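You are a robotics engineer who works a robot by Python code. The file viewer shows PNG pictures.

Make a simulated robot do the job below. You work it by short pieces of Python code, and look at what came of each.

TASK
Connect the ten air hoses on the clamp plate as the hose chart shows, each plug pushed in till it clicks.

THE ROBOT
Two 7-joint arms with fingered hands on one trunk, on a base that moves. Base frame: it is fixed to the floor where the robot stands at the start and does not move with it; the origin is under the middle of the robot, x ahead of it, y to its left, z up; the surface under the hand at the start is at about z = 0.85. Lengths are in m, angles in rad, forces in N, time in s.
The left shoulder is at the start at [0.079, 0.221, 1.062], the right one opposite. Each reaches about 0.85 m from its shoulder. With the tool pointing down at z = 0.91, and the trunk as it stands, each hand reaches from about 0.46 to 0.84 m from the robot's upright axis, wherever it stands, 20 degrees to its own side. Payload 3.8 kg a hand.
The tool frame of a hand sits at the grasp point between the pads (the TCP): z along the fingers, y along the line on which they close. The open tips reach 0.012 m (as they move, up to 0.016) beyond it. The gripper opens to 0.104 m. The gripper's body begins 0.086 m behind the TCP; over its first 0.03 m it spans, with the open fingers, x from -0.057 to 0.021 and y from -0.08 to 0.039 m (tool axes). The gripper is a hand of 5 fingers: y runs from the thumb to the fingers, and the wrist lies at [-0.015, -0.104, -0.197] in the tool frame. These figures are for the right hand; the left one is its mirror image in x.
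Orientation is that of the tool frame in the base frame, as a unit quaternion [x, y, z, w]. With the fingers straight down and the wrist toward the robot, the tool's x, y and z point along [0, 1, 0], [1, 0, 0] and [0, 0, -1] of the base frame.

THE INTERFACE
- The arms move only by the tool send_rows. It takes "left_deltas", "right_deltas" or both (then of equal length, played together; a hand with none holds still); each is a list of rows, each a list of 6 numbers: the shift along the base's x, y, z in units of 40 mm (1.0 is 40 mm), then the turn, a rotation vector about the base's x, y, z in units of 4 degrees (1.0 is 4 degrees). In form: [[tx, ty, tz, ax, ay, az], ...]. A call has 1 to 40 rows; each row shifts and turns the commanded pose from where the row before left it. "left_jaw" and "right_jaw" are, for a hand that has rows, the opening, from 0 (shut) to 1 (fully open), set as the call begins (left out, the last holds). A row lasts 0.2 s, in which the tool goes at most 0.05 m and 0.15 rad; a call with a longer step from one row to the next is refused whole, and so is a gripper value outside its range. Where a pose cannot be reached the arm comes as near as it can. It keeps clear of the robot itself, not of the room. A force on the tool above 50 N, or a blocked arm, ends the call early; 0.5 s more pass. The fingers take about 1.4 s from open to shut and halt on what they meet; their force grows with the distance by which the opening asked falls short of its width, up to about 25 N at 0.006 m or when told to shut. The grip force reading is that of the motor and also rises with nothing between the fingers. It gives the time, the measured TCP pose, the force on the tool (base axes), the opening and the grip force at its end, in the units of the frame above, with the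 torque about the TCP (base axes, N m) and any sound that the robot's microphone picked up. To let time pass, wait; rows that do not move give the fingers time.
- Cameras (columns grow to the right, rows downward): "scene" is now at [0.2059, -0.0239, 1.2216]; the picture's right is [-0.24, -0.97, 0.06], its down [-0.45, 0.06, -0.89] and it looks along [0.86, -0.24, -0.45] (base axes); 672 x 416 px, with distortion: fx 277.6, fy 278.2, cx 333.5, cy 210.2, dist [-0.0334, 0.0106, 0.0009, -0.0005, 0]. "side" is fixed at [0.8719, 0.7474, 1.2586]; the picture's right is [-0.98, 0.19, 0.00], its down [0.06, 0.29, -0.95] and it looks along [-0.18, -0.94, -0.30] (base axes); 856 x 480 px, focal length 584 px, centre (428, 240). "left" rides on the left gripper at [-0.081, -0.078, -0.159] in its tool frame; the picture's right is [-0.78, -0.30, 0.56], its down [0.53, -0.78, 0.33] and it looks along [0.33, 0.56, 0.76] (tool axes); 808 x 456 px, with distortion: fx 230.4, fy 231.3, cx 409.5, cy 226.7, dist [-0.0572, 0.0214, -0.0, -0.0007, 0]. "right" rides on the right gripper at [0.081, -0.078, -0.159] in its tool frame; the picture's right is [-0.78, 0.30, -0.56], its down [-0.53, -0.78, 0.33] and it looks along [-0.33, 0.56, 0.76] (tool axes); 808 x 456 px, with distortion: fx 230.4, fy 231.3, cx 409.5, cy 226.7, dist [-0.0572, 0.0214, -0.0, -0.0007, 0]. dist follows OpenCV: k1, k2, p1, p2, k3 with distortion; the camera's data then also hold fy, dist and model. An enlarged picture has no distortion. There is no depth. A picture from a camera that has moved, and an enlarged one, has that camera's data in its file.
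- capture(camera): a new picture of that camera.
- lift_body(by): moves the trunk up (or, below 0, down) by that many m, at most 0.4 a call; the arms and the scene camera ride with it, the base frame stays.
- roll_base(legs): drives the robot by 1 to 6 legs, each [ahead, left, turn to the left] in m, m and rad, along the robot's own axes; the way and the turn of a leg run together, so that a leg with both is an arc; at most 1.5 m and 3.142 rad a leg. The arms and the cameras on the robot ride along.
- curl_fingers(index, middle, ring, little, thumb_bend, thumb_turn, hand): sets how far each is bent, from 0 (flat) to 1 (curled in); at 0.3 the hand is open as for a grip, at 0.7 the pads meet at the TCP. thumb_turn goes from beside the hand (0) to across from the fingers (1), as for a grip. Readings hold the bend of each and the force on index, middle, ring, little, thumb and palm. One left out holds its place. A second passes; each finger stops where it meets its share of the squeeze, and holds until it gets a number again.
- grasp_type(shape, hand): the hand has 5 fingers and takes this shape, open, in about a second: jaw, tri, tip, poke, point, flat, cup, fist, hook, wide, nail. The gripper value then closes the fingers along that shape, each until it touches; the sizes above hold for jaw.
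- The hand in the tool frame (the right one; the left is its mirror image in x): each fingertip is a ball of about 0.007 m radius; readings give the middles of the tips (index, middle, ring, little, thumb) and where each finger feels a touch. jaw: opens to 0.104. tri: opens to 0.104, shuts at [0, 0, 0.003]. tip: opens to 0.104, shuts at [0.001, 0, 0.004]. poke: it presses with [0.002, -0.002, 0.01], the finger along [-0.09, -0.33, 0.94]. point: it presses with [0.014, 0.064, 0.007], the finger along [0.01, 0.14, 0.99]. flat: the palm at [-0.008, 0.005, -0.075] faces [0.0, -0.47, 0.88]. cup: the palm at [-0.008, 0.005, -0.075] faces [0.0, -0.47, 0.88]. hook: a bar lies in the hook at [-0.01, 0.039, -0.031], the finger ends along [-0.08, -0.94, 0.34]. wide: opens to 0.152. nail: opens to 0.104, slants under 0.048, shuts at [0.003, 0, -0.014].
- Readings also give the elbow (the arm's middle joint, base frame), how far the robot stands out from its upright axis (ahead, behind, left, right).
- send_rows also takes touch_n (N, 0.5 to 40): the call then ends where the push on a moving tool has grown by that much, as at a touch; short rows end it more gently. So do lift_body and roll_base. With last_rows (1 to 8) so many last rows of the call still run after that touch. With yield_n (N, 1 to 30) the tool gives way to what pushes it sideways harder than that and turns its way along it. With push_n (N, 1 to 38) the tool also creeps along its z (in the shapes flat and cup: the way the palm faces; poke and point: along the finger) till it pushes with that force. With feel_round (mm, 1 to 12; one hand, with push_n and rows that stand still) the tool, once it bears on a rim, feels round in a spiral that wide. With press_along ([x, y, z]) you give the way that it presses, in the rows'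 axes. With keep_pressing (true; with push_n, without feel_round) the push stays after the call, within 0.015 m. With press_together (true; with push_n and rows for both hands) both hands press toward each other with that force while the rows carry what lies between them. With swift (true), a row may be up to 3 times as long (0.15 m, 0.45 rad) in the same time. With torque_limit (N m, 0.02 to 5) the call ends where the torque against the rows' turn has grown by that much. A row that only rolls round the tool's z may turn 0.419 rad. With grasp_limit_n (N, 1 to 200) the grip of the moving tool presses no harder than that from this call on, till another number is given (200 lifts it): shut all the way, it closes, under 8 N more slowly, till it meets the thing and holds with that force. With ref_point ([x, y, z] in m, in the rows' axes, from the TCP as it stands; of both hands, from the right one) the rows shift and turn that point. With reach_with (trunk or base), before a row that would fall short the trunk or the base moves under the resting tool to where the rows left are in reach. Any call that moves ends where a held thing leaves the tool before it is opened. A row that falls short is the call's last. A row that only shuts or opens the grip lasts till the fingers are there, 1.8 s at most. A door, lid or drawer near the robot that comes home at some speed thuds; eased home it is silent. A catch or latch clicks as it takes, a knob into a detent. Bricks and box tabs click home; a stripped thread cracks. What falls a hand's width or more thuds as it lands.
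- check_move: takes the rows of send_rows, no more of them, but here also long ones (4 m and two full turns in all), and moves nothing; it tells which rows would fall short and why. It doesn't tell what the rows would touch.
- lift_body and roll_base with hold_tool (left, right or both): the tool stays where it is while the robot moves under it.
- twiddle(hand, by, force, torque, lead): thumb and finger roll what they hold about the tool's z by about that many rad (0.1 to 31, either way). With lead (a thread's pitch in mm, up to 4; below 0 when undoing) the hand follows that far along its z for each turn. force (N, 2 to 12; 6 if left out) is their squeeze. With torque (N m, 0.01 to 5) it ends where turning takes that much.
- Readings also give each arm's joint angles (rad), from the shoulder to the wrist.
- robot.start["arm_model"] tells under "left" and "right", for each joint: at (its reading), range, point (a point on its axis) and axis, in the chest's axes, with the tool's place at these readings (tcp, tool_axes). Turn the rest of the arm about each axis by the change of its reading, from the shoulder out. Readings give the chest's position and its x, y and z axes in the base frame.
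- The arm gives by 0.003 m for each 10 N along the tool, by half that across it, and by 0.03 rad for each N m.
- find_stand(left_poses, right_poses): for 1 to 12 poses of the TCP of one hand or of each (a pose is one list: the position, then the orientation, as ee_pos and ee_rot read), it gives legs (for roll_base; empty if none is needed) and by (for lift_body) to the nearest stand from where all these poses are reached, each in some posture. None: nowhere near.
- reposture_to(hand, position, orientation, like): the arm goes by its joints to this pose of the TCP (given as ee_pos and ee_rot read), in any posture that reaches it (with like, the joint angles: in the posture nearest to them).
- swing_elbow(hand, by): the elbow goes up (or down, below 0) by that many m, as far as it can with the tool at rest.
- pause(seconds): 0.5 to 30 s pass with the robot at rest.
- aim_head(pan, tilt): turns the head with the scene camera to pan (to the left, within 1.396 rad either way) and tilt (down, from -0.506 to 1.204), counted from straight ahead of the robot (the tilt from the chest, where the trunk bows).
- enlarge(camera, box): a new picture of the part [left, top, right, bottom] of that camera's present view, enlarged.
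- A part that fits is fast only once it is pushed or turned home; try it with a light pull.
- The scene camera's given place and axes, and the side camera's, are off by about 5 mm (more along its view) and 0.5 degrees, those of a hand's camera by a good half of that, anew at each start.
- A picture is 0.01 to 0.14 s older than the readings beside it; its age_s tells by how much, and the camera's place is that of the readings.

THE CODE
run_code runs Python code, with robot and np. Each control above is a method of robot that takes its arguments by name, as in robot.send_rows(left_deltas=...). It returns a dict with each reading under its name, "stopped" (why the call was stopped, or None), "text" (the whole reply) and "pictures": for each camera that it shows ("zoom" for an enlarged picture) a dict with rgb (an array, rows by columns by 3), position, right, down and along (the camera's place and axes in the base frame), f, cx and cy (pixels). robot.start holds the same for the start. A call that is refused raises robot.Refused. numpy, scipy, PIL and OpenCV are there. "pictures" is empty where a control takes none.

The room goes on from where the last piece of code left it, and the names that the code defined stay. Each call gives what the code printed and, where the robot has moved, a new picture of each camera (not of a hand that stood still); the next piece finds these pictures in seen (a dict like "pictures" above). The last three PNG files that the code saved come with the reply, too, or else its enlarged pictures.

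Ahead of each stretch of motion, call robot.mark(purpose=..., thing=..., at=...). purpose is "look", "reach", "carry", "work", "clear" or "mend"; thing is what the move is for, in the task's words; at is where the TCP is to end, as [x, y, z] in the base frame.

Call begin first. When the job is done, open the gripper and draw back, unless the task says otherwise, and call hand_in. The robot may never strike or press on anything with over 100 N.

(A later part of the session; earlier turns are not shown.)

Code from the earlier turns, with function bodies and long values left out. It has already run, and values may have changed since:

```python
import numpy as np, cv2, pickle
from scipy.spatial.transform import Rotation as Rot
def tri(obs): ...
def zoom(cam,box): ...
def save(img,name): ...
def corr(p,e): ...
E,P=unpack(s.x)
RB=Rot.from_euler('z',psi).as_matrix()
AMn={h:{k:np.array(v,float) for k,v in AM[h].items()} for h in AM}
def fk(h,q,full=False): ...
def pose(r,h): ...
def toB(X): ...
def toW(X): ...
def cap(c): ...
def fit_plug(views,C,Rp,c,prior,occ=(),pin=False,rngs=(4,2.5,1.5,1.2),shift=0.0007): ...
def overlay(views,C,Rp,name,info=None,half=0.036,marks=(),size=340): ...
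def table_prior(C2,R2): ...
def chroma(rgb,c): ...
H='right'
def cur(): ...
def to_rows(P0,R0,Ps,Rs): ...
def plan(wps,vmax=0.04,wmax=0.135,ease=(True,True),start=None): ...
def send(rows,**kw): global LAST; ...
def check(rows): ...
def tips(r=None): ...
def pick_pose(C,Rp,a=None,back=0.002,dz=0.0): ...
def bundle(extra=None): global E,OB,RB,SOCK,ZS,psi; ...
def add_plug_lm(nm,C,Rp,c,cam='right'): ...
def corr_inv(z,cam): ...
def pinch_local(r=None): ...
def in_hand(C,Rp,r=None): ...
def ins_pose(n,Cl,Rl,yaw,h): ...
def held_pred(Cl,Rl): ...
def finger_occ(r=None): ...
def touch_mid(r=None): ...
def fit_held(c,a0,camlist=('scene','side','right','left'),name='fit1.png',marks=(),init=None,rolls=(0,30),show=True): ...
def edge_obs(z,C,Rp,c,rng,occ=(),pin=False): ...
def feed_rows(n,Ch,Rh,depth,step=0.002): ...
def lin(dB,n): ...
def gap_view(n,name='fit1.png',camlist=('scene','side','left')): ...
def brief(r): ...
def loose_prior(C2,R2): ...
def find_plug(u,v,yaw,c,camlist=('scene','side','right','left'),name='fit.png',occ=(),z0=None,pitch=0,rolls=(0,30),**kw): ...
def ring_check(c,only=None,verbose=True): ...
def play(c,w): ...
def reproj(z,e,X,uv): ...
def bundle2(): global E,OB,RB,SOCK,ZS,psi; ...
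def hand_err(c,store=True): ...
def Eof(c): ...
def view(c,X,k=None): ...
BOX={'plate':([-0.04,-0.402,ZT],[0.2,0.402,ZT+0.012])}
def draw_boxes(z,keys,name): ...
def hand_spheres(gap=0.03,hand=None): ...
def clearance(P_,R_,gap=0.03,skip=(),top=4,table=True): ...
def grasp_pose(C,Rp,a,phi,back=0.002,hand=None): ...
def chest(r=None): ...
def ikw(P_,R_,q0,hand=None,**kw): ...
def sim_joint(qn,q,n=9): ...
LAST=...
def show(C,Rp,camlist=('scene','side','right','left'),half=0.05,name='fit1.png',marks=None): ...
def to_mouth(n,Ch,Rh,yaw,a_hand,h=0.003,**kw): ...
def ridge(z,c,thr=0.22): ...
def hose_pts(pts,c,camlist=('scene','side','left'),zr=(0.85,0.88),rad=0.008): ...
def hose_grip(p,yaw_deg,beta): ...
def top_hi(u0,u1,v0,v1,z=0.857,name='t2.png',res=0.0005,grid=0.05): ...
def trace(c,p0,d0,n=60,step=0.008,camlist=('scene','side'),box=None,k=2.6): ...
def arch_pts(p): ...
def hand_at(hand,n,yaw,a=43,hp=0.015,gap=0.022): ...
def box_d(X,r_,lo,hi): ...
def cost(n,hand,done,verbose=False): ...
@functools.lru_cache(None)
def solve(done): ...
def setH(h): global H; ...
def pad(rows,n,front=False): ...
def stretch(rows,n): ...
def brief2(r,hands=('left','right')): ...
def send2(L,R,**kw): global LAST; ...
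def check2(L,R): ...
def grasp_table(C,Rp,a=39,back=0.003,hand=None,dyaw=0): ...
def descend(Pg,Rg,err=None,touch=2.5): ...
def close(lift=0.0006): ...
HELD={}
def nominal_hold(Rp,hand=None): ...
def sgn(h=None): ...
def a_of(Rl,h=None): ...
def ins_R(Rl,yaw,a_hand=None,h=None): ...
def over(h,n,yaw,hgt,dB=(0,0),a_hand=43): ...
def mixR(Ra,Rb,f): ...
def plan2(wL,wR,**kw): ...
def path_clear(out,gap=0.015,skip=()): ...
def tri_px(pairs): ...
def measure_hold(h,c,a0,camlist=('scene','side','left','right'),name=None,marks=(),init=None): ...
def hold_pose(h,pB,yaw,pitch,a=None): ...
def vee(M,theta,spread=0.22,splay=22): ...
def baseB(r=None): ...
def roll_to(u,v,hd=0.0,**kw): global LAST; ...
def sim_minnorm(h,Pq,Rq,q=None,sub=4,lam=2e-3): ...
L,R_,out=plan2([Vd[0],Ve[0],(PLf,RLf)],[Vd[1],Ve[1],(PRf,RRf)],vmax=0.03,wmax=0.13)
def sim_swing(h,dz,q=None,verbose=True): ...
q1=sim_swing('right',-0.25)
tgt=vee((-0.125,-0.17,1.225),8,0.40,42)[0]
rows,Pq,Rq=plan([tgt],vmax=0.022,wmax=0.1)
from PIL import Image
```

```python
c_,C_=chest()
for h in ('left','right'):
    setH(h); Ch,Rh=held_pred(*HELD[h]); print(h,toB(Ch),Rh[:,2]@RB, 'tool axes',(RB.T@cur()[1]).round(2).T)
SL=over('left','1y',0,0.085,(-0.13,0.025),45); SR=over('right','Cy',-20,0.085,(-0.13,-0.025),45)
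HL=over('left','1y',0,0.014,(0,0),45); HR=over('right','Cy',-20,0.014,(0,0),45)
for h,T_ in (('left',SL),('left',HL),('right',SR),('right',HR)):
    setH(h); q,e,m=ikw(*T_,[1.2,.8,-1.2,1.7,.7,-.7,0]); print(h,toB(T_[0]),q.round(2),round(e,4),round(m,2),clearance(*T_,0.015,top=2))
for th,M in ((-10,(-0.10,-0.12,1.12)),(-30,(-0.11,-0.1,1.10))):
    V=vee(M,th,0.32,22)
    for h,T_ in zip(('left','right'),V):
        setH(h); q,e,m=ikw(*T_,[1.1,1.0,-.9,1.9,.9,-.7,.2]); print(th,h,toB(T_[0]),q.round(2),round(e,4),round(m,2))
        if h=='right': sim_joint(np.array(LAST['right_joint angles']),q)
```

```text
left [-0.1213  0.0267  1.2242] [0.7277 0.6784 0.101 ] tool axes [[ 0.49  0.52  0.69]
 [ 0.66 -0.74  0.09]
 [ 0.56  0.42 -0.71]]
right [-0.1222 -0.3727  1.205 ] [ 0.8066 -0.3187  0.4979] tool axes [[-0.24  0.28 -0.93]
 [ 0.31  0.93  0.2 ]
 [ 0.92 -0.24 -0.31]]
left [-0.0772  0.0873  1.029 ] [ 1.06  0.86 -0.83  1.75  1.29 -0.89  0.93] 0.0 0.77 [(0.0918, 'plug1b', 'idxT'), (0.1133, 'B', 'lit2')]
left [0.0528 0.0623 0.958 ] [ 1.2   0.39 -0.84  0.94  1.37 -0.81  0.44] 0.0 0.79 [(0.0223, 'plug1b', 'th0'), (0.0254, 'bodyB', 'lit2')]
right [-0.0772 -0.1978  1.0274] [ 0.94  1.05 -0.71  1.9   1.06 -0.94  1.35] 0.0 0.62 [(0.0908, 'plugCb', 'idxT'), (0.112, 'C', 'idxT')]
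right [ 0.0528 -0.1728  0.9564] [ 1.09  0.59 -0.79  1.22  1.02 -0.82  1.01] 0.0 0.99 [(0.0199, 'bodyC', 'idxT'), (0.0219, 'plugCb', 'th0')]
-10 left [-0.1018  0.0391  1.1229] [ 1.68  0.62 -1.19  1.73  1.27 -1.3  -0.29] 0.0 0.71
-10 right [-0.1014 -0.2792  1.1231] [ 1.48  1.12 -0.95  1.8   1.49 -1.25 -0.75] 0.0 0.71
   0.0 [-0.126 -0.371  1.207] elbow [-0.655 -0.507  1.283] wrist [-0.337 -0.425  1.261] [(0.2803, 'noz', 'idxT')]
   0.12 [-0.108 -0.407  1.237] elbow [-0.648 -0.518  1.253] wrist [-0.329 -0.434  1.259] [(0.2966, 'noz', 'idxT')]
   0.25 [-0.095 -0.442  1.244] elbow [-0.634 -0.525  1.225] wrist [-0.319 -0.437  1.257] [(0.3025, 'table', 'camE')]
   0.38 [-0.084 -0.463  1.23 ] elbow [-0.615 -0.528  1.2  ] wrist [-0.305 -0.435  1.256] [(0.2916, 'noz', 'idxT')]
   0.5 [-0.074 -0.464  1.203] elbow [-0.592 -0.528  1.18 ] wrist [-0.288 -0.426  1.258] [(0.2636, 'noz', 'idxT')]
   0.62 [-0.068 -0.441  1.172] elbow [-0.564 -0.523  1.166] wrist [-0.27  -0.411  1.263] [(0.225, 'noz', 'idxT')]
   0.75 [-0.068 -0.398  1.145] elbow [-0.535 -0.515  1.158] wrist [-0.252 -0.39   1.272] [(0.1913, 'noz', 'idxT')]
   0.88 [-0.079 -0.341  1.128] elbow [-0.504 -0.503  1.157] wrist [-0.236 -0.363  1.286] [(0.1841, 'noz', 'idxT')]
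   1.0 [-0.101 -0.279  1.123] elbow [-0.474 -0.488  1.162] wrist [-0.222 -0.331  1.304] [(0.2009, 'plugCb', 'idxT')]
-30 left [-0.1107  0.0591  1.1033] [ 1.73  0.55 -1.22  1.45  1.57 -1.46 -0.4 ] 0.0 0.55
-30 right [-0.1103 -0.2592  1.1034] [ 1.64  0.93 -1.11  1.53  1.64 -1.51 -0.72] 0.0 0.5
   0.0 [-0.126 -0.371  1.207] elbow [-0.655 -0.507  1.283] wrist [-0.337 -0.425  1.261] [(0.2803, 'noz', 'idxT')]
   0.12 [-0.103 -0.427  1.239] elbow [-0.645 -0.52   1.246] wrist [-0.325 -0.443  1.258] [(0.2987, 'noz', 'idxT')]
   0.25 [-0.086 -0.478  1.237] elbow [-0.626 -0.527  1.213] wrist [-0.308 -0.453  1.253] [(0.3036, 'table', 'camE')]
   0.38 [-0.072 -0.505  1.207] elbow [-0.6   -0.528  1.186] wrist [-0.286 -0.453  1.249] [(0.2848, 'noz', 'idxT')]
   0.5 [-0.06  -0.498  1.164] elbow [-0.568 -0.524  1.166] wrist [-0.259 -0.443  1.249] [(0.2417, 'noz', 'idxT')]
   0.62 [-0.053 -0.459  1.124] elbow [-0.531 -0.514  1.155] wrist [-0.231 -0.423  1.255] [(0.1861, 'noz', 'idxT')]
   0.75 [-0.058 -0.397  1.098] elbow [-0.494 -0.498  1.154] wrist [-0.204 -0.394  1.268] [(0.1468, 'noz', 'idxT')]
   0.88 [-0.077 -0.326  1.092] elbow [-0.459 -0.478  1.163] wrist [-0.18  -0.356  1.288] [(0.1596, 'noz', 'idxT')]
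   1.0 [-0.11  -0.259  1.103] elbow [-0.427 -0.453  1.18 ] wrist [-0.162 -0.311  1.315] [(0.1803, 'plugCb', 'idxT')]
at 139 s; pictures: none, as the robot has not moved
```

```python
setH('right'); P0,R0=cur(); qn=np.array(LAST['right_joint angles']); PL=pose(LAST,'left')[0]
def exc(qn,q,n=17):
    ps=[c_+C_@fk(H,qn+s*(q-qn))[0] for s in np.linspace(0,1,n)]
    return max(np.linalg.norm(p-PL) for p in ps), toB(np.array(ps))
for f in (0.3,0.5,0.7,1.0):
    P_=P0+(SR[0]-P0)*f; R_=mixR(R0,SR[1],f)
    for like in ([1.0,1.0,-.8,1.9,1.0,-.9,.9],):
        q,e,m=ikw(P_,R_,like); d,ps=exc(qn,q)
        print(f,toB(P_).round(3),(R_@HELD['right'][1][:,2]@RB).round(2),q.round(2),round(e,4),round(m,2),'maxdist',round(d,3),'zmin',ps[:,2].min().round(3))
q=sim_swing('right',-0.15)
rows,Pq,Rq=plan([SR])
print(sim_minnorm('right',Pq,Rq,q=q).round(2))
print(sim_minnorm('right',Pq,Rq).round(2))
print(AMn['right']['range'])
```

```text
0.3 [-0.112 -0.321  1.152] [ 0.76 -0.65 -0.05] [ 1.04  1.54 -0.7   2.16  1.02 -0.6   0.11] 0.0 0.36 maxdist 0.408 zmin 1.152
0.5 [-0.102 -0.286  1.117] [ 0.59 -0.67 -0.45] [ 1.06  1.36 -0.71  2.11  0.97 -0.81  0.51] 0.0 0.41 maxdist 0.411 zmin 1.117
0.7 [-0.092 -0.25   1.081] [ 0.35 -0.52 -0.77] [ 1.04  1.22 -0.73  2.03  0.99 -0.92  0.87] 0.0 0.48 maxdist 0.416 zmin 1.081
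1.0 [-0.077 -0.198  1.027] [-0.02 -0.05 -1.  ] [ 0.93  1.04 -0.7   1.9   1.06 -0.94  1.35] 0.0 0.62 maxdist 0.417 zmin 1.027
[ 0.64  2.   -0.45  2.13 -0.25  0.05  0.97] [-0.655 -0.507  1.283]
[ 0.66  1.98 -0.46  2.13 -0.57  0.05  1.28] [-0.655 -0.509  1.278]
[ 0.69  1.96 -0.48  2.13 -0.9   0.07  1.59] [-0.654 -0.512  1.271]
[ 0.78  1.9  -0.54  2.13 -1.22  0.12  1.88] [-0.653 -0.517  1.255]
[ 1.03  1.81 -0.72  2.13 -1.44  0.22  2.03] [-0.648 -0.524  1.223]
[ 1.35  1.75 -1.    2.13 -1.52  0.3   2.06] [-0.643 -0.528  1.199]
[ 1.68  1.72 -1.3   2.13 -1.56  0.36  2.06] [-0.639 -0.529  1.183]
[ 2.01  1.72 -1.61  2.13 -1.59  0.4   2.06] [-0.636 -0.529  1.17 ]
[ 2.34  1.73 -1.91  2.13 -1.62  0.45  2.06] [-0.631 -0.529  1.157]
[ 2.67  1.76 -2.21  2.13 -1.65  0.5   2.05] [-0.625 -0.527  1.14 ]
[[ 2.79  1.77 -2.32  2.13 -1.71  0.53  2.15]
 [ 2.78  1.74 -2.33  2.15 -1.81  0.53  2.36]
 [ 2.78  1.7  -2.36  2.16 -1.92  0.54  2.62]
 [ 2.78  1.65 -2.39  2.16 -2.01  0.55  2.86]
 [ 2.78  1.6  -2.42  2.16 -2.08  0.56  3.  ]
 [ 2.76  1.54 -2.42  2.15 -2.12  0.57  3.  ]
 [ 2.65  1.48 -2.34  2.14 -2.14  0.59  3.  ]
 [ 2.48  1.44 -2.18  2.12 -2.14  0.62  3.  ]
 [ 2.27  1.41 -1.97  2.1  -2.13  0.66  3.  ]
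 [ 2.03  1.38 -1.74  2.07 -2.11  0.71  3.  ]
 [ 1.78  1.35 -1.48  2.04 -2.09  0.76  3.  ]
 [ 1.49  1.3  -1.18  2.01 -2.09  0.83  3.  ]
 [ 1.13  1.19 -0.78  1.98 -2.11  0.94  3.  ]
 [ 0.71  0.76 -0.18  1.95 -2.3   1.28  3.  ]
 [ 0.7  -0.01  0.25  1.96 -2.8   1.66  3.  ]
 [ 0.77 -0.32  0.43  1.97 -2.86  1.69  3.  ]
 [ 0.79 -0.4   0.5   1.96 -2.86  1.69  3.  ]
 [ 0.79 -0.4   0.53  1.94 -2.86  1.68  3.  ]
 [ 0.8  -0.4   0.54  1.93 -2.86  1.68  3.  ]]
[[ 0.6   2.01 -0.43  2.13 -0.21  0.02  1.  ]
 [ 0.51  2.05 -0.36  2.15 -0.14 -0.03  1.07]
 [ 0.41  2.09 -0.29  2.16 -0.05 -0.09  1.15]
 [ 0.33  2.12 -0.22  2.16  0.04 -0.13  1.22]
 [ 0.25  2.15 -0.16  2.16  0.13 -0.17  1.3 ]
 [ 0.17  2.18 -0.1   2.15  0.22 -0.2   1.37]
 [ 0.11  2.21 -0.05  2.14  0.3  -0.22  1.44]
 [ 0.04  2.23  0.    2.13  0.39 -0.24  1.5 ]
 [-0.02  2.25  0.05  2.11  0.47 -0.25  1.57]
 [-0.08  2.27  0.09  2.09  0.55 -0.25  1.64]
 [-0.13  2.29  0.12  2.07  0.63 -0.25  1.7 ]
 [-0.19  2.3   0.16  2.05  0.71 -0.24  1.76]
 [-0.24  2.31  0.19  2.02  0.78 -0.23  1.82]
 [-0.3   2.32  0.22  2.    0.85 -0.22  1.88]
 [-0.36  2.33  0.25  1.97  0.92 -0.2   1.94]
 [-0.42  2.34  0.28  1.95  0.99 -0.18  2.  ]
 [-0.47  2.34  0.31  1.92  1.05 -0.16  2.05]
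 [-0.52  2.34  0.33  1.91  1.09 -0.14  2.09]
 [-0.54  2.35  0.34  1.9   1.11 -0.13  2.11]]
[[-1.1519  2.9671]
 [-0.4014  2.5656]
 [-2.5656  2.5656]
 [ 0.0349  2.5133]
 [-2.8623  2.8623]
 [-2.0071  2.0071]
 [-3.002   3.002 ]]
at 139 s; pictures: none, as the robot has not moved
```

```python
setH('right'); f=0.45; P_=P0+(SR[0]-P0)*f; R_=mixR(R0,SR[1],f)
q,e,m=ikw(P_,R_,[1.0,1.0,-.8,1.9,1.0,-.9,.9]); print(q.round(2),e,m)
rows,Pq,Rq=plan([SR,HR],start=(P_,R_)); print(sim_minnorm('right',Pq,Rq,q=q).round(2)[::3])
robot.mark(purpose='carry',thing='yellow hose to valve 1 and clamp C',at=[float(x) for x in HR[0]])
LAST=robot.reposture_to(hand='right',position=[float(x) for x in P_],orientation=[float(x) for x in Rot.from_matrix(R_).as_quat()],like=[float(x) for x in q])
brief2(LAST)
```

```text
[ 1.05  1.4  -0.7   2.12  0.98 -0.77  0.41] 4.472087408150437e-16 0.39164568250692966
[[ 1.05  1.38 -0.7   2.12  0.97 -0.79  0.47]
 [ 1.03  1.25 -0.71  2.09  0.94 -0.91  0.79]
 [ 0.99  1.13 -0.71  2.01  0.97 -0.97  1.09]
 [ 0.93  1.04 -0.7   1.9   1.05 -0.95  1.33]
 [ 1.03  0.73 -0.8   1.46  0.99 -0.85  1.16]]
Traceback (most recent call last):
  File "code84", line 5, in <module>
    LAST=robot.reposture_to(hand='right',position=[float(x) for x in P_],orientation=[float(x) for x in Rot.from_matrix(R_).as_quat()],like=[float(x) for x in q])
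Refused: it found no way there; nothing moved
at 139 s; pictures: scene, side
```

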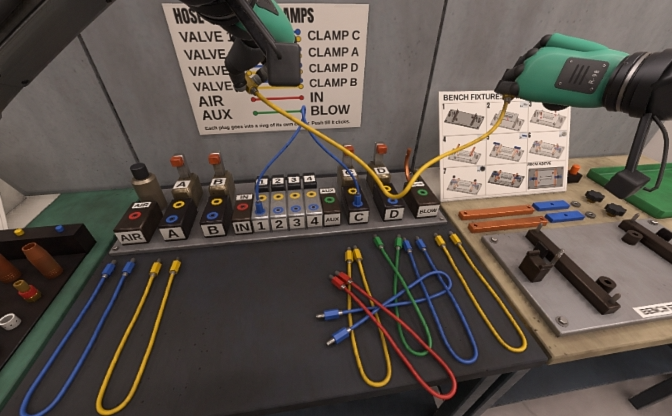

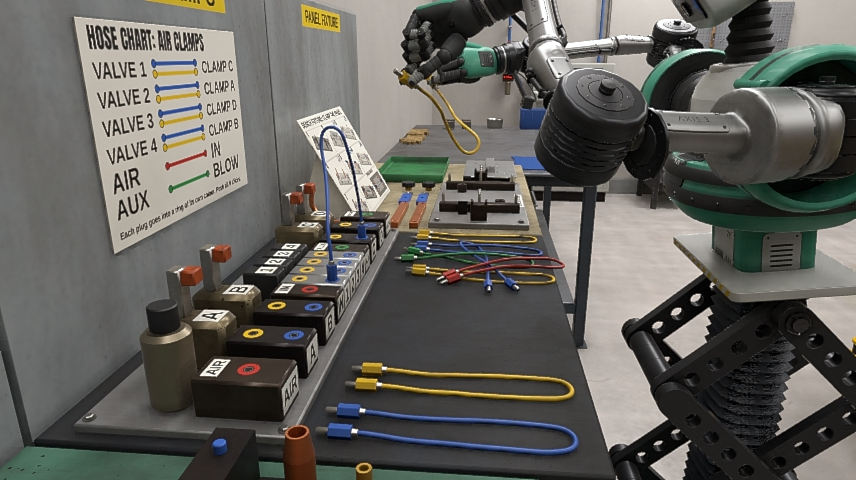

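```python
setH('right')
for T_ in ([(P_,R_)],[SR],[SR,HR]):
    rows,Pq,Rq=plan(T_); c=robot.check_move(right_deltas=rows); print(len(rows),c['text']); print({k:v for k,v in c.items() if k!='text'})
```

```text
10 every row is in reach
right fingertips at the last pose, as now bent (base frame): [[0.667, -0.466, 1.129], [0.626, -0.467, 1.175], [0.62, -0.483, 1.184], [0.618, -0.493, 1.191], [0.651, -0.464, 1.119]]
{'stopped': None, 'every row is in reach': '', 'right fingertips at the last pose, as now bent (base frame)': [[0.667, -0.466, 1.129], [0.626, -0.467, 1.175], [0.62, -0.483, 1.184], [0.618, -0.493, 1.191], [0.651, -0.464, 1.119]], 'pictures': {}}
19 every row is in reach
right fingertips at the last pose, as now bent (base frame): [[0.72, -0.388, 1.028], [0.684, -0.423, 1.064], [0.671, -0.434, 1.058], [0.664, -0.444, 1.053], [0.708, -0.375, 1.034]]
{'stopped': None, 'every row is in reach': '', 'right fingertips at the last pose, as now bent (base frame)': [[0.72, -0.388, 1.028], [0.684, -0.423, 1.064], [0.671, -0.434, 1.058], [0.664, -0.444, 1.053], [0.708, -0.375, 1.034]], 'pictures': {}}
23 every row is in reach
right fingertips at the last pose, as now bent (base frame): [[0.852, -0.4, 0.957], [0.816, -0.435, 0.993], [0.803, -0.447, 0.986], [0.796, -0.456, 0.981], [0.84, -0.388, 0.962]]
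{'stopped': None, 'every row is in reach': '', 'right fingertips at the last pose, as now bent (base frame)': [[0.852, -0.4, 0.957], [0.816, -0.435, 0.993], [0.803, -0.447, 0.986], [0.796, -0.456, 0.981], [0.84, -0.388, 0.962]], 'pictures': {}}
at 140 s; pictures: scene, side
```

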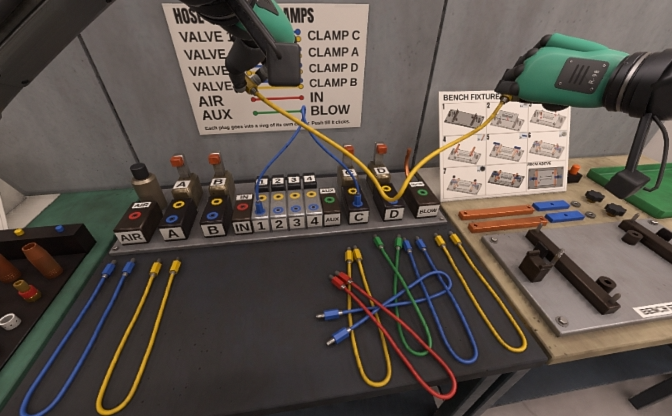

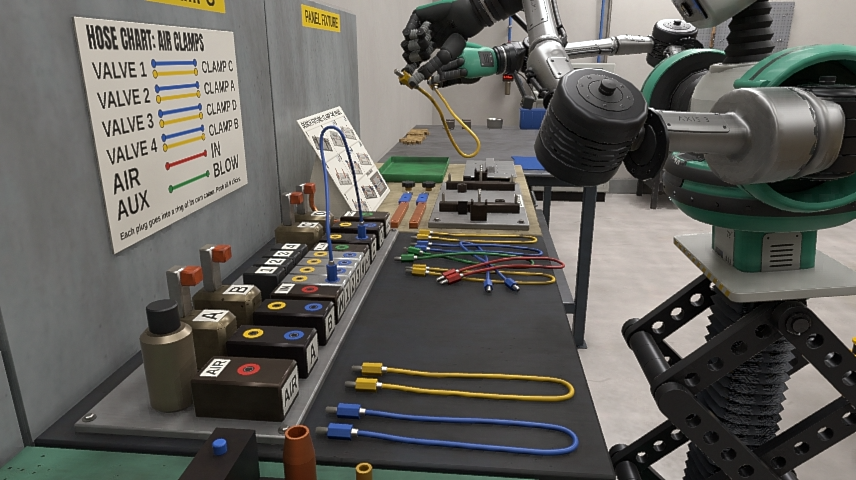

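```python
setH('right')
rows,Pq,Rq=plan([SR]); Q=sim_minnorm('right',Pq,Rq)
for i in (6,9,12,18):
    print('row',i,toB(Pq[i]).round(3),Q[i].round(2)); q=sim_swing('right',-0.22,q=Q[i]); print(' ->',q.round(2))
```

```text
row 6 [-0.109 -0.31   1.141] [ 0.11  2.21 -0.05  2.14  0.3  -0.22  1.44]
[ 0.11  2.21 -0.05  2.14  0.31 -0.22  1.43] [-0.593 -0.471  1.347]
[ 0.11  2.11 -0.01  2.14  0.58 -0.26  1.08] [-0.594 -0.487  1.325]
[ 0.1   1.96  0.07  2.14  0.82 -0.35  0.75] [-0.593 -0.505  1.289]
[-0.    1.77  0.25  2.14  0.95 -0.49  0.47] [-0.587 -0.52   1.238]
[-0.27  1.67  0.56  2.14  0.98 -0.56  0.37] [-0.583 -0.525  1.209]
[-0.58  1.64  0.89  2.14  0.99 -0.59  0.33] [-0.58  -0.525  1.197]
[-0.89  1.63  1.21  2.14  0.99 -0.61  0.31] [-0.579 -0.526  1.191]
limit
 -> [-1.14  1.63  1.47  2.14  0.99 -0.62  0.3 ]
row 9 [-0.1   -0.279  1.11 ] [-0.08  2.27  0.09  2.09  0.55 -0.25  1.64]
[-0.08  2.27  0.09  2.09  0.56 -0.25  1.63] [-0.559 -0.457  1.356]
[-0.11  2.13  0.18  2.09  0.8  -0.33  1.29] [-0.56  -0.479  1.326]
[-0.21  1.95  0.36  2.09  0.94 -0.46  1.01] [-0.559 -0.502  1.28 ]
[-0.45  1.82  0.65  2.09  0.98 -0.57  0.85] [-0.555 -0.514  1.239]
[-0.74  1.76  0.98  2.09  0.99 -0.64  0.77] [-0.553 -0.518  1.215]
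[-1.04  1.74  1.3   2.09  0.99 -0.68  0.72] [-0.55  -0.519  1.199]
limit
 -> [-1.14  1.73  1.41  2.09  0.99 -0.69  0.71]
row 12 [-0.092 -0.249  1.08 ] [-0.24  2.31  0.19  2.02  0.78 -0.23  1.82]
[-0.25  2.31  0.19  2.02  0.79 -0.23  1.81] [-0.526 -0.447  1.354]
[-0.31  2.16  0.33  2.02  0.99 -0.34  1.49] [-0.528 -0.473  1.319]
[-0.48  1.98  0.58  2.02  1.06 -0.49  1.27] [-0.528 -0.496  1.272]
[-0.74  1.88  0.89  2.02  1.07 -0.6   1.16] [-0.527 -0.506  1.235]
[-1.03  1.84  1.22  2.02  1.06 -0.67  1.09] [-0.525 -0.51   1.209]
limit
 -> [-1.15  1.83  1.35  2.02  1.06 -0.7   1.07]
row 18 [-0.077 -0.198  1.027] [-0.54  2.35  0.34  1.9   1.11 -0.13  2.11]
[-0.54  2.34  0.35  1.9   1.12 -0.14  2.1 ] [-0.473 -0.437  1.326]
[-0.66  2.19  0.54  1.9   1.26 -0.28  1.83] [-0.479 -0.464  1.289]
[-0.88  2.05  0.84  1.9   1.26 -0.44  1.69] [-0.484 -0.484  1.245]
[-1.14  1.97  1.16  1.9   1.23 -0.55  1.61] [-0.487 -0.493  1.209]
limit
 -> [-1.15  1.97  1.17  1.9   1.23 -0.55  1.6 ]
at 140 s; pictures: none, as the robot has not moved
```

```python
setH('right')
for f in (0.7,1.0):
    P_=P0+(SR[0]-P0)*f; R_=mixR(R0,SR[1],f)
    q,e,m=ikw(P_,R_,[1.0,1.0,-.8,1.9,1.0,-.9,.9])
    try:
        LAST=robot.reposture_to(hand='right',position=[float(x) for x in P_],orientation=[float(x) for x in Rot.from_matrix(R_).as_quat()],like=[float(x) for x in q])
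        brief2(LAST); print('done at',f); break
    except robot.Refused as ex: print(f,ex)
```

```text
0.7 it found no way there; nothing moved
1.0 it found no way there; nothing moved
at 140 s; pictures: scene, side
```

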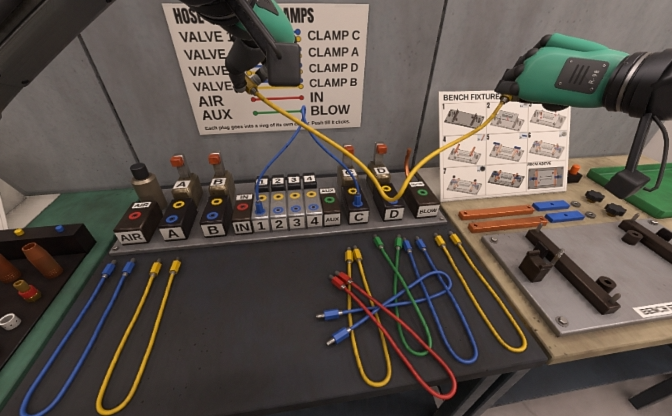

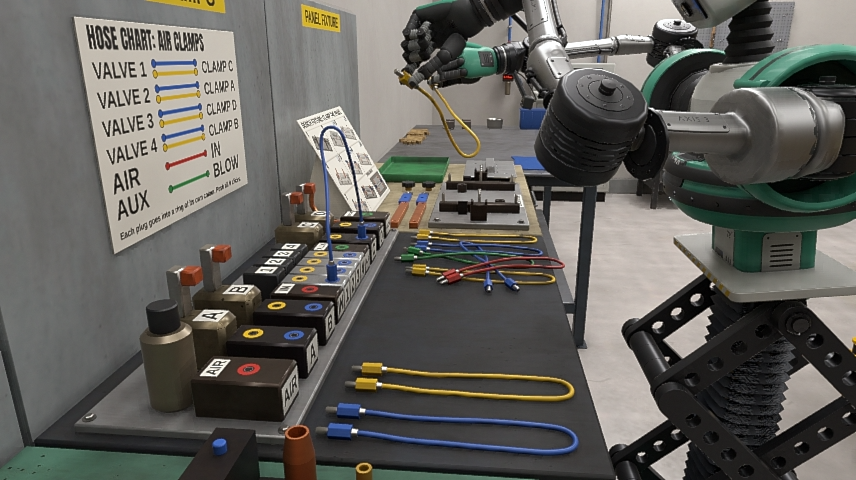

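```python
setH('right'); res=[]
for u1 in (-0.16,-0.10,-0.05):
  for v1 in (-0.37,-0.28,-0.2):
    for z1 in (1.0,1.06,1.12):
      for f1 in (0.0,0.15,0.3):
        W=(toW([u1,v1,z1]),mixR(R0,SR[1],f1))
        rows,Pq,Rq=plan([W,SR]); Q=sim_minnorm('right',Pq,Rq,sub=3)
        res.append((Q[-1][1].round(2),Q[:,1].min().round(2),u1,v1,z1,f1,len(rows),Q[-1].round(2)))
res.sort(key=lambda r:r[0])
for r_ in res[:12]: print(r_)
res.sort(key=lambda r:r[1])
for r_ in res[:8]: print(r_)
```

```text
(np.float64(0.53), np.float64(0.53), -0.16, -0.2, 1.0, 0.15, 24, array([ 0.62,  0.53, -0.12,  1.9 ,  0.77, -1.35,  1.01]))
(np.float64(0.66), np.float64(0.66), -0.16, -0.2, 1.0, 0.0, 26, array([ 0.65,  0.66, -0.22,  1.9 ,  0.85, -1.26,  1.1 ]))
(np.float64(0.74), np.float64(0.74), -0.1, -0.28, 1.0, 0.3, 21, array([ 0.67,  0.74, -0.29,  1.9 ,  0.9 , -1.2 ,  1.15]))
(np.float64(0.87), np.float64(0.87), -0.16, -0.37, 1.06, 0.15, 21, array([ 0.74,  0.87, -0.43,  1.9 ,  0.97, -1.1 ,  1.24]))
(np.float64(0.87), np.float64(0.87), -0.16, -0.28, 1.06, 0.15, 21, array([ 0.74,  0.87, -0.43,  1.9 ,  0.97, -1.1 ,  1.23]))
(np.float64(0.92), np.float64(0.92), -0.1, -0.28, 1.0, 0.15, 23, array([ 0.78,  0.92, -0.49,  1.9 ,  0.99, -1.06,  1.27]))
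(np.float64(0.98), np.float64(0.98), -0.1, -0.37, 1.0, 0.3, 21, array([ 0.84,  0.98, -0.58,  1.9 ,  1.03, -1.  ,  1.31]))
(np.float64(1.03), np.float64(1.03), -0.16, -0.28, 1.06, 0.0, 24, array([ 0.9 ,  1.03, -0.67,  1.9 ,  1.05, -0.96,  1.34]))
(np.float64(1.06), np.float64(1.06), -0.16, -0.28, 1.0, 0.3, 21, array([ 0.97,  1.06, -0.75,  1.9 ,  1.07, -0.92,  1.36]))
(np.float64(1.07), np.float64(1.07), -0.16, -0.37, 1.0, 0.3, 21, array([ 0.99,  1.07, -0.78,  1.9 ,  1.08, -0.91,  1.37]))
(np.float64(1.08), np.float64(1.08), -0.1, -0.37, 1.06, 0.0, 23, array([ 1.  ,  1.08, -0.8 ,  1.9 ,  1.08, -0.9 ,  1.38]))
(np.float64(1.09), np.float64(1.09), -0.1, -0.28, 1.0, 0.0, 25, array([ 1.04,  1.09, -0.84,  1.9 ,  1.09, -0.89,  1.39]))
(np.float64(0.53), np.float64(0.53), -0.16, -0.2, 1.0, 0.15, 24, array([ 0.62,  0.53, -0.12,  1.9 ,  0.77, -1.35,  1.01]))
(np.float64(0.66), np.float64(0.66), -0.16, -0.2, 1.0, 0.0, 26, array([ 0.65,  0.66, -0.22,  1.9 ,  0.85, -1.26,  1.1 ]))
(np.float64(0.74), np.float64(0.74), -0.1, -0.28, 1.0, 0.3, 21, array([ 0.67,  0.74, -0.29,  1.9 ,  0.9 , -1.2 ,  1.15]))
(np.float64(0.87), np.float64(0.87), -0.16, -0.37, 1.06, 0.15, 21, array([ 0.74,  0.87, -0.43,  1.9 ,  0.97, -1.1 ,  1.24]))
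(np.float64(0.87), np.float64(0.87), -0.16, -0.28, 1.06, 0.15, 21, array([ 0.74,  0.87, -0.43,  1.9 ,  0.97, -1.1 ,  1.23]))
(np.float64(0.92), np.float64(0.92), -0.1, -0.28, 1.0, 0.15, 23, array([ 0.78,  0.92, -0.49,  1.9 ,  0.99, -1.06,  1.27]))
(np.float64(0.98), np.float64(0.98), -0.1, -0.37, 1.0, 0.3, 21, array([ 0.84,  0.98, -0.58,  1.9 ,  1.03, -1.  ,  1.31]))
(np.float64(1.03), np.float64(1.03), -0.16, -0.28, 1.06, 0.0, 24, array([ 0.9 ,  1.03, -0.67,  1.9 ,  1.05, -0.96,  1.34]))
at 140 s; pictures: none, as the robot has not moved
```

```python
print(robot.start['chest position'],robot.start['chest axes'])
ps=corr(cap('scene'),E['scene']); pd=corr(cap('side'),E['side'])
setH('right')
for dz,f1,dv in ((0.12,0,0.0),(0.16,0,0.0),(0.16,0.1,0.06),(0.2,0.1,0.06),(0.2,0.0,0.06),(0.2,0.2,0.06)):
    W=(P0+RB@[0,dv,-dz],mixR(R0,SR[1],f1)); rows,Pq,Rq=plan([W]); Q=sim_minnorm('right',Pq,Rq); print(dz,f1,dv,Q[-1].round(2))
```

```text
[0.0411, 0.0003, 1.0712] [[0.97, 0.0, -0.243], [0.0, 1.0, 0.0], [0.243, 0.0, 0.97]]
0.12 0 0.0 [ 1.38  1.76 -1.41  2.16 -0.49 -0.03  0.82]
0.16 0 0.0 [ 1.99  1.76 -2.08  2.13 -0.74 -0.03  0.94]
0.16 0.1 0.06 [ 0.49  1.68 -0.62  2.26 -0.31 -0.33  0.88]
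0.2 0.1 0.06 [ 0.65  1.61 -0.88  2.22 -0.53 -0.35  0.98]
0.2 0.0 0.06 [ 0.89  1.6  -1.17  2.2  -0.84 -0.32  1.04]
0.2 0.2 0.06 [ 0.43  1.61 -0.62  2.22 -0.24 -0.37  0.96]
at 140 s; pictures: none, as the robot has not moved
```

```python
setH('right')
for (u1,v1,z1,f1) in ((-0.16,-0.32,1.06,0.15),(-0.14,-0.34,1.07,0.1)):
    W=(toW([u1,v1,z1]),mixR(R0,SR[1],f1)); rows,Pq,Rq=plan([W,SR]); Q=sim_minnorm('right',Pq,Rq)
    for p,q in zip(Pq,Q): print(toB(p).round(3),q.round(2))
    print()
X,e=tri([(ps,np.array([396,198.])),(pd,np.array([472,155.]))]); print(toB(X),e)
```

```text
[-0.134 -0.372  1.19 ] [ 0.72  1.99 -0.56  2.16 -0.24  0.03  0.95]
[-0.144 -0.367  1.161] [ 0.81  1.97 -0.7   2.22 -0.25 -0.03  0.94]
[-0.153 -0.358  1.126] [ 0.89  1.93 -0.86  2.28 -0.26 -0.1   0.94]
[-0.158 -0.344  1.091] [ 0.92  1.88 -0.96  2.33 -0.28 -0.19  0.96]
[-0.16  -0.324  1.063] [ 0.86  1.82 -0.96  2.36 -0.24 -0.3   0.96]
[-0.16  -0.316  1.057] [ 0.79  1.8  -0.88  2.37 -0.08 -0.35  0.94]
[-0.158 -0.31   1.054] [ 0.75  1.77 -0.81  2.36  0.08 -0.39  0.92]
[-0.156 -0.304  1.05 ] [ 0.71  1.74 -0.75  2.35  0.23 -0.43  0.9 ]
[-0.153 -0.297  1.047] [ 0.69  1.69 -0.69  2.34  0.38 -0.48  0.87]
[-0.149 -0.29   1.044] [ 0.68  1.64 -0.65  2.32  0.51 -0.53  0.86]
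[-0.145 -0.282  1.041] [ 0.68  1.57 -0.63  2.29  0.62 -0.59  0.85]
[-0.139 -0.274  1.039] [ 0.7   1.5  -0.61  2.26  0.7  -0.66  0.86]
[-0.134 -0.266  1.036] [ 0.71  1.43 -0.6   2.22  0.77 -0.72  0.89]
[-0.127 -0.257  1.034] [ 0.74  1.36 -0.6   2.18  0.83 -0.78  0.93]
[-0.12  -0.248  1.032] [ 0.76  1.29 -0.59  2.14  0.87 -0.83  0.98]
[-0.112 -0.239  1.03 ] [ 0.78  1.23 -0.59  2.1   0.91 -0.88  1.04]
[-0.104 -0.229  1.029] [ 0.8   1.16 -0.59  2.05  0.95 -0.92  1.1 ]
[-0.096 -0.219  1.028] [ 0.82  1.1  -0.59  2.    0.98 -0.95  1.16]
[-0.087 -0.209  1.028] [ 0.83  1.04 -0.59  1.95  1.   -0.98  1.23]
[-0.08  -0.202  1.027] [ 0.84  1.   -0.59  1.91  1.02 -0.99  1.28]
[-0.077 -0.198  1.027] [ 0.85  0.98 -0.59  1.9   1.03 -1.    1.31]

[-0.131 -0.373  1.189] [ 0.7   1.97 -0.55  2.15 -0.25  0.03  0.94]
[-0.135 -0.37   1.158] [ 0.78  1.93 -0.68  2.19 -0.26 -0.02  0.92]
[-0.139 -0.362  1.12 ] [ 0.86  1.87 -0.84  2.23 -0.29 -0.09  0.91]
[-0.14  -0.349  1.084] [ 0.89  1.81 -0.94  2.26 -0.32 -0.18  0.93]
[-0.14  -0.338  1.068] [ 0.8   1.78 -0.88  2.27 -0.21 -0.25  0.92]
[-0.139 -0.333  1.063] [ 0.71  1.77 -0.78  2.27 -0.04 -0.28  0.89]
[-0.138 -0.328  1.059] [ 0.64  1.76 -0.68  2.27  0.13 -0.32  0.86]
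[-0.136 -0.321  1.055] [ 0.57  1.72 -0.6   2.26  0.3  -0.37  0.82]
[-0.133 -0.314  1.051] [ 0.53  1.68 -0.52  2.25  0.46 -0.42  0.78]
[-0.13  -0.306  1.048] [ 0.51  1.61 -0.46  2.23  0.6  -0.49  0.73]
[-0.126 -0.298  1.044] [ 0.51  1.52 -0.43  2.21  0.71 -0.58  0.7 ]
[-0.122 -0.289  1.041] [ 0.54  1.43 -0.42  2.18  0.78 -0.66  0.71]
[-0.118 -0.279  1.038] [ 0.58  1.35 -0.42  2.15  0.83 -0.74  0.74]
[-0.113 -0.269  1.036] [ 0.61  1.27 -0.43  2.12  0.87 -0.82  0.79]
[-0.108 -0.258  1.033] [ 0.65  1.2  -0.43  2.09  0.89 -0.88  0.85]
[-0.102 -0.247  1.031] [ 0.68  1.13 -0.44  2.05  0.92 -0.94  0.92]
[-0.096 -0.235  1.03 ] [ 0.7   1.07 -0.45  2.01  0.93 -0.98  1.  ]
[-0.09  -0.223  1.028] [ 0.72  1.01 -0.45  1.97  0.95 -1.02  1.08]
[-0.084 -0.211  1.028] [ 0.74  0.95 -0.45  1.94  0.96 -1.05  1.16]
[-0.079 -0.202  1.027] [ 0.75  0.91 -0.45  1.91  0.97 -1.07  1.22]
[-0.077 -0.198  1.027] [ 0.76  0.89 -0.45  1.9   0.98 -1.08  1.25]

[-0.2167 -0.1712  1.081 ] [0.0007 0.0007]
at 140 s; pictures: none, as the robot has not moved
```

```python
PL0,RL0=pose(LAST,'left')
WR=(toW([-0.15,-0.33,1.06]),mixR(R0,SR[1],0.12)); WL=(toW([-0.12,0.055,1.09]),mixR(RL0,SL[1],0.15))
L,R,out=plan2([WL,SL],[WR,SR]); print(len(L),len(out[0][0]),len(out[1][0])); path_clear(out); ok=check2(L,R)
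QL=sim_minnorm('left',out[0][1],out[0][2]); QR=sim_minnorm('right',out[1][1],out[1][2]); print(QL.round(2)[::3]); print(QR.round(2)[:12])
if ok:
    LR=(L,R); send2(L[:10],R[:10],left_jaw=0.0,right_jaw=0.0,grasp_limit_n=40)
```

```text
21 16 21
left [(0.0918, 'plug1b', 'idxT')]
right [(0.0908, 'plugCb', 'idxT')]
21 rows: ['every row is in reach']
[[ 1.63  0.43 -0.98  1.89  0.73 -1.68  0.07]
 [ 1.37  0.59 -0.99  2.02  0.65 -1.53  0.24]
 [ 1.22  0.64 -0.86  1.98  0.75 -1.42  0.44]
 [ 1.08  0.67 -0.71  1.91  0.89 -1.31  0.61]
 [ 0.94  0.68 -0.58  1.82  1.03 -1.18  0.75]
 [ 0.85  0.66 -0.49  1.75  1.13 -1.1   0.84]]
[[ 0.71  1.98 -0.56  2.16 -0.25  0.03  0.95]
 [ 0.81  1.94 -0.71  2.21 -0.26 -0.02  0.93]
 [ 0.91  1.9  -0.88  2.25 -0.29 -0.09  0.92]
 [ 0.96  1.84 -1.01  2.29 -0.32 -0.18  0.94]
 [ 0.88  1.78 -0.99  2.32 -0.26 -0.28  0.93]
 [ 0.82  1.77 -0.9   2.32 -0.08 -0.32  0.9 ]
 [ 0.76  1.75 -0.83  2.32  0.09 -0.35  0.87]
 [ 0.73  1.72 -0.76  2.31  0.25 -0.4   0.84]
 [ 0.7   1.67 -0.71  2.29  0.4  -0.45  0.81]
 [ 0.7   1.62 -0.67  2.27  0.53 -0.51  0.8 ]
 [ 0.71  1.56 -0.65  2.25  0.64 -0.57  0.8 ]
 [ 0.72  1.49 -0.63  2.22  0.72 -0.64  0.82]]
t 142.8 stop: None []
   L [-0.1123  0.0647  1.0675] F [ 0.5 -0.3 -0.5] gap 0.0113 ff [21.3, 0.0, 0.1, 0.0, 21.2, 0.0] q [ 1.19  0.65 -0.82  1.97  0.78 -1.39  0.47] elb [-0.4   0.37  1.08]
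   R [-0.1399 -0.2968  1.0441] F [-0.6  0.3  0.3] gap 0.0102 ff [22.7, 0.1, 0.0, 0.0, 22.5, 0.1] q [ 0.68  1.6  -0.64  2.27  0.55 -0.54  0.77] elb [-0.6  -0.53  1.18]
at 143 s; pictures: scene, right, left, side
```

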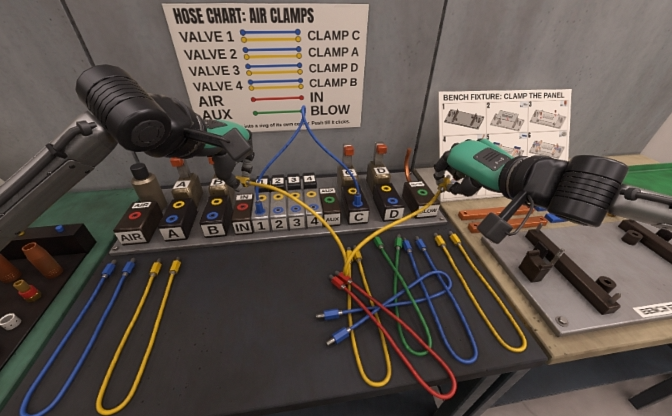

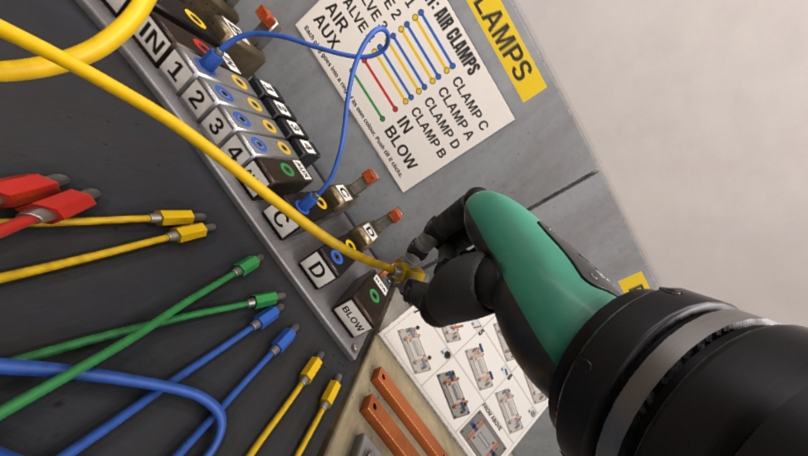

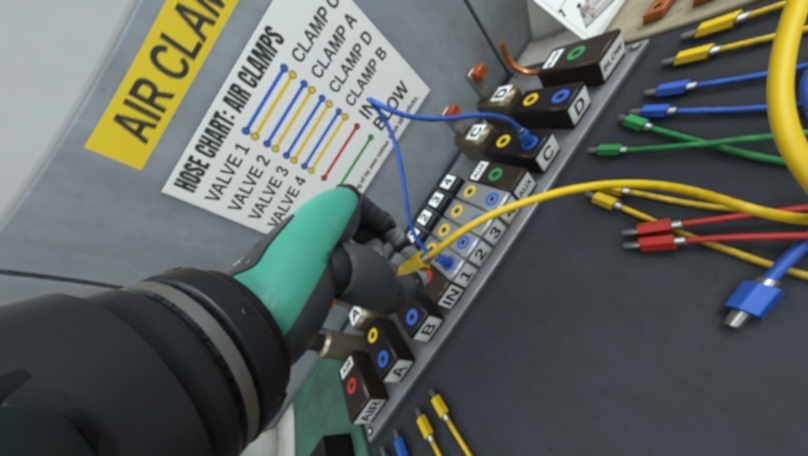

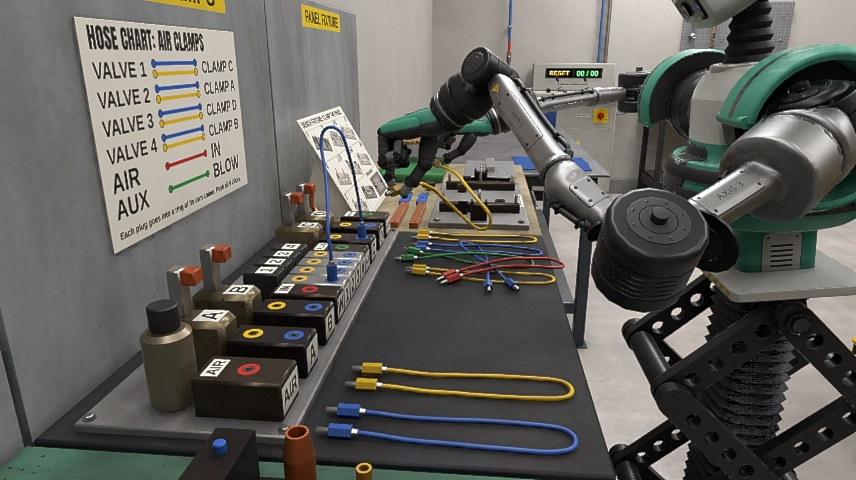

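```python
L,R=LR; send2(L[10:],R[10:],left_jaw=0.0,right_jaw=0.0,grasp_limit_n=40)
ChL,RhL=measure_hold('left','y',52); ChR,RhR=measure_hold('right','y',48)
```

```text
t 147.1 stop: None []
   L [-0.076   0.0882  1.0282] F [-0.   0.1 -0.7] gap 0.0113 ff [21.3, 0.1, 0.0, 0.0, 21.1, 0.0] q [ 0.86  0.67 -0.5   1.74  1.13 -1.09  0.84] elb [-0.45  0.38  1.02]
   R [-0.0769 -0.196   1.027 ] F [0.1 0.  0.3] gap 0.0109 ff [19.8, 0.1, 0.0, 0.1, 19.8, 0.0] q [ 0.85  0.96 -0.58  1.89  1.02 -1.02  1.3 ] elb [-0.49 -0.47  1.06]
held: Cl [0.0021 0.0006 0.0031] a -79.6 side -1.6 axisB [-0.0176  0.5682 -0.8227] tipB [-0.0759  0.1034  1.0015] grip at -0.0034 [51, 26, 32, 62] [ 0.1 -0.5 -0.5  0.   0.4  0.6 -0.2  0.2] 0.68
held: Cl [0.004  0.0007 0.0028] a 59.5 side -22.5 axisB [-0.4895 -0.0756 -0.8687] tipB [-0.0882 -0.1938  1.0035] grip at -0.0015 [53, 2, 71, 21] [ 0.4 -0.6  0.3 -0.2 -0.4 -0.  -0.2  0.5] 0.74
at 157 s; pictures: scene, right, left, side, left.png, right.png
```

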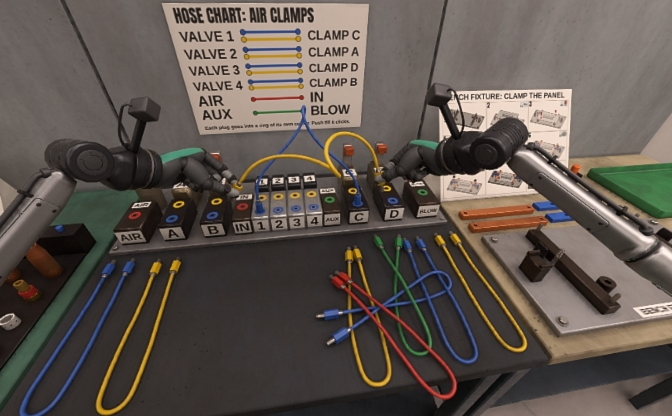

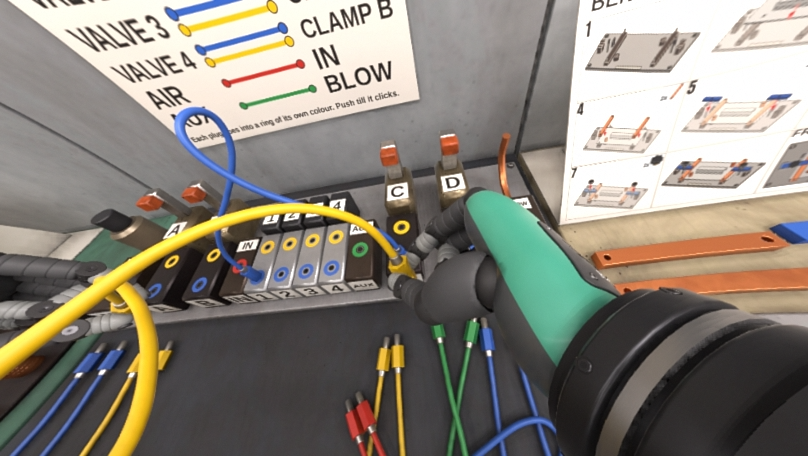

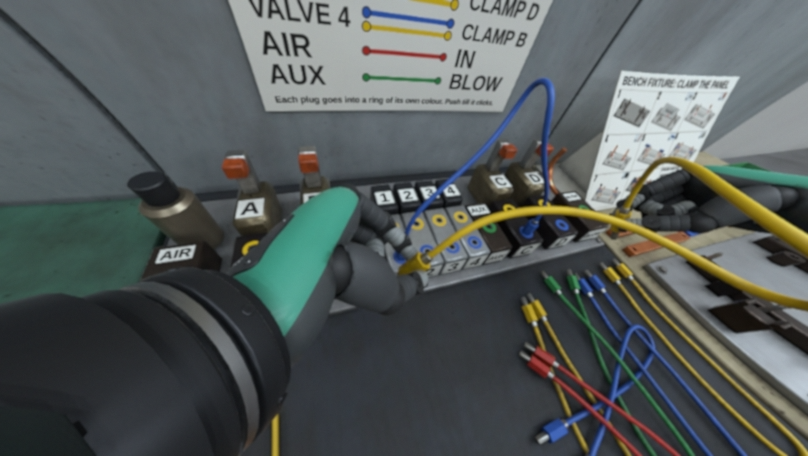

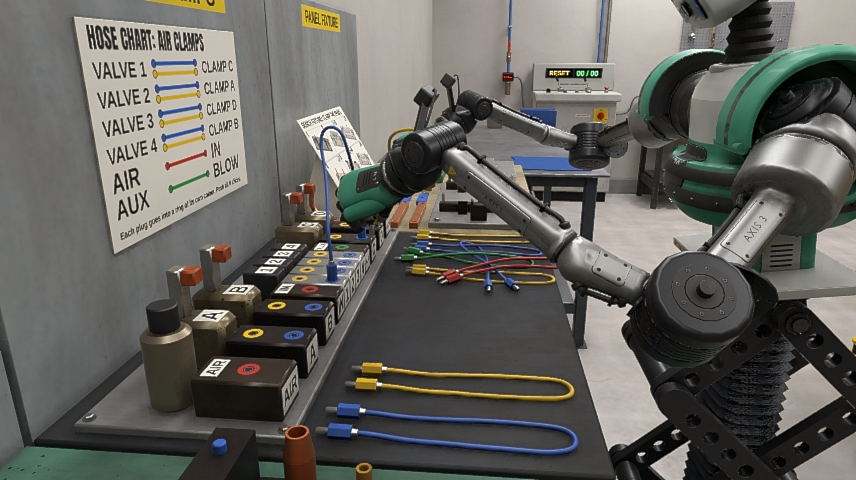

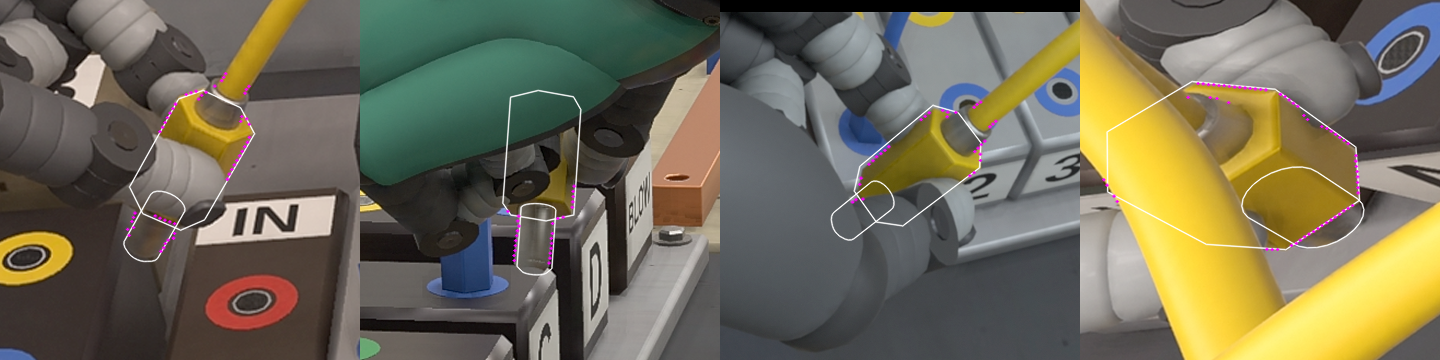

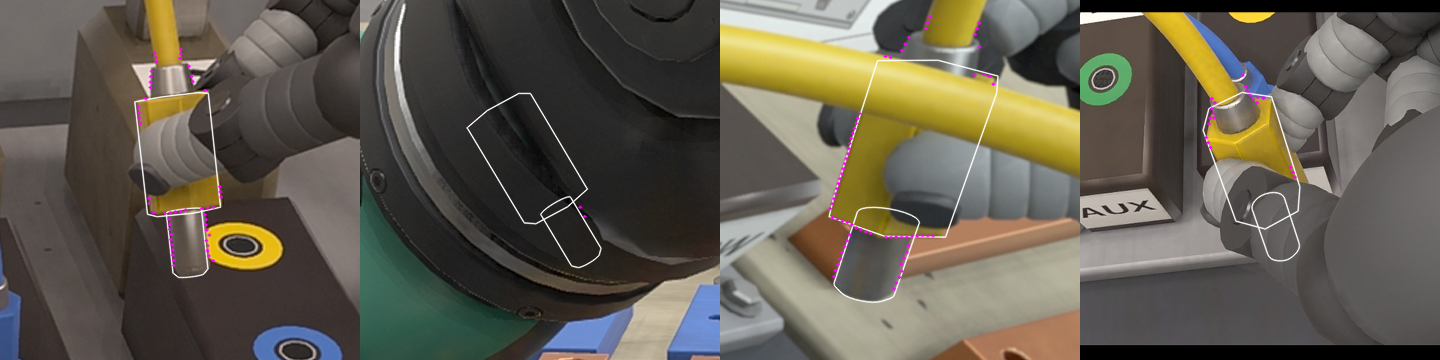

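```python
z=zoom('scene',[220,90,420,230]); save(z['rgb'],'a.png'); zs=z
z=zoom('side',[300,90,500,250]); save(z['rgb'],'b.png')
```

```text
at 160 s; pictures: a.png, b.png
```

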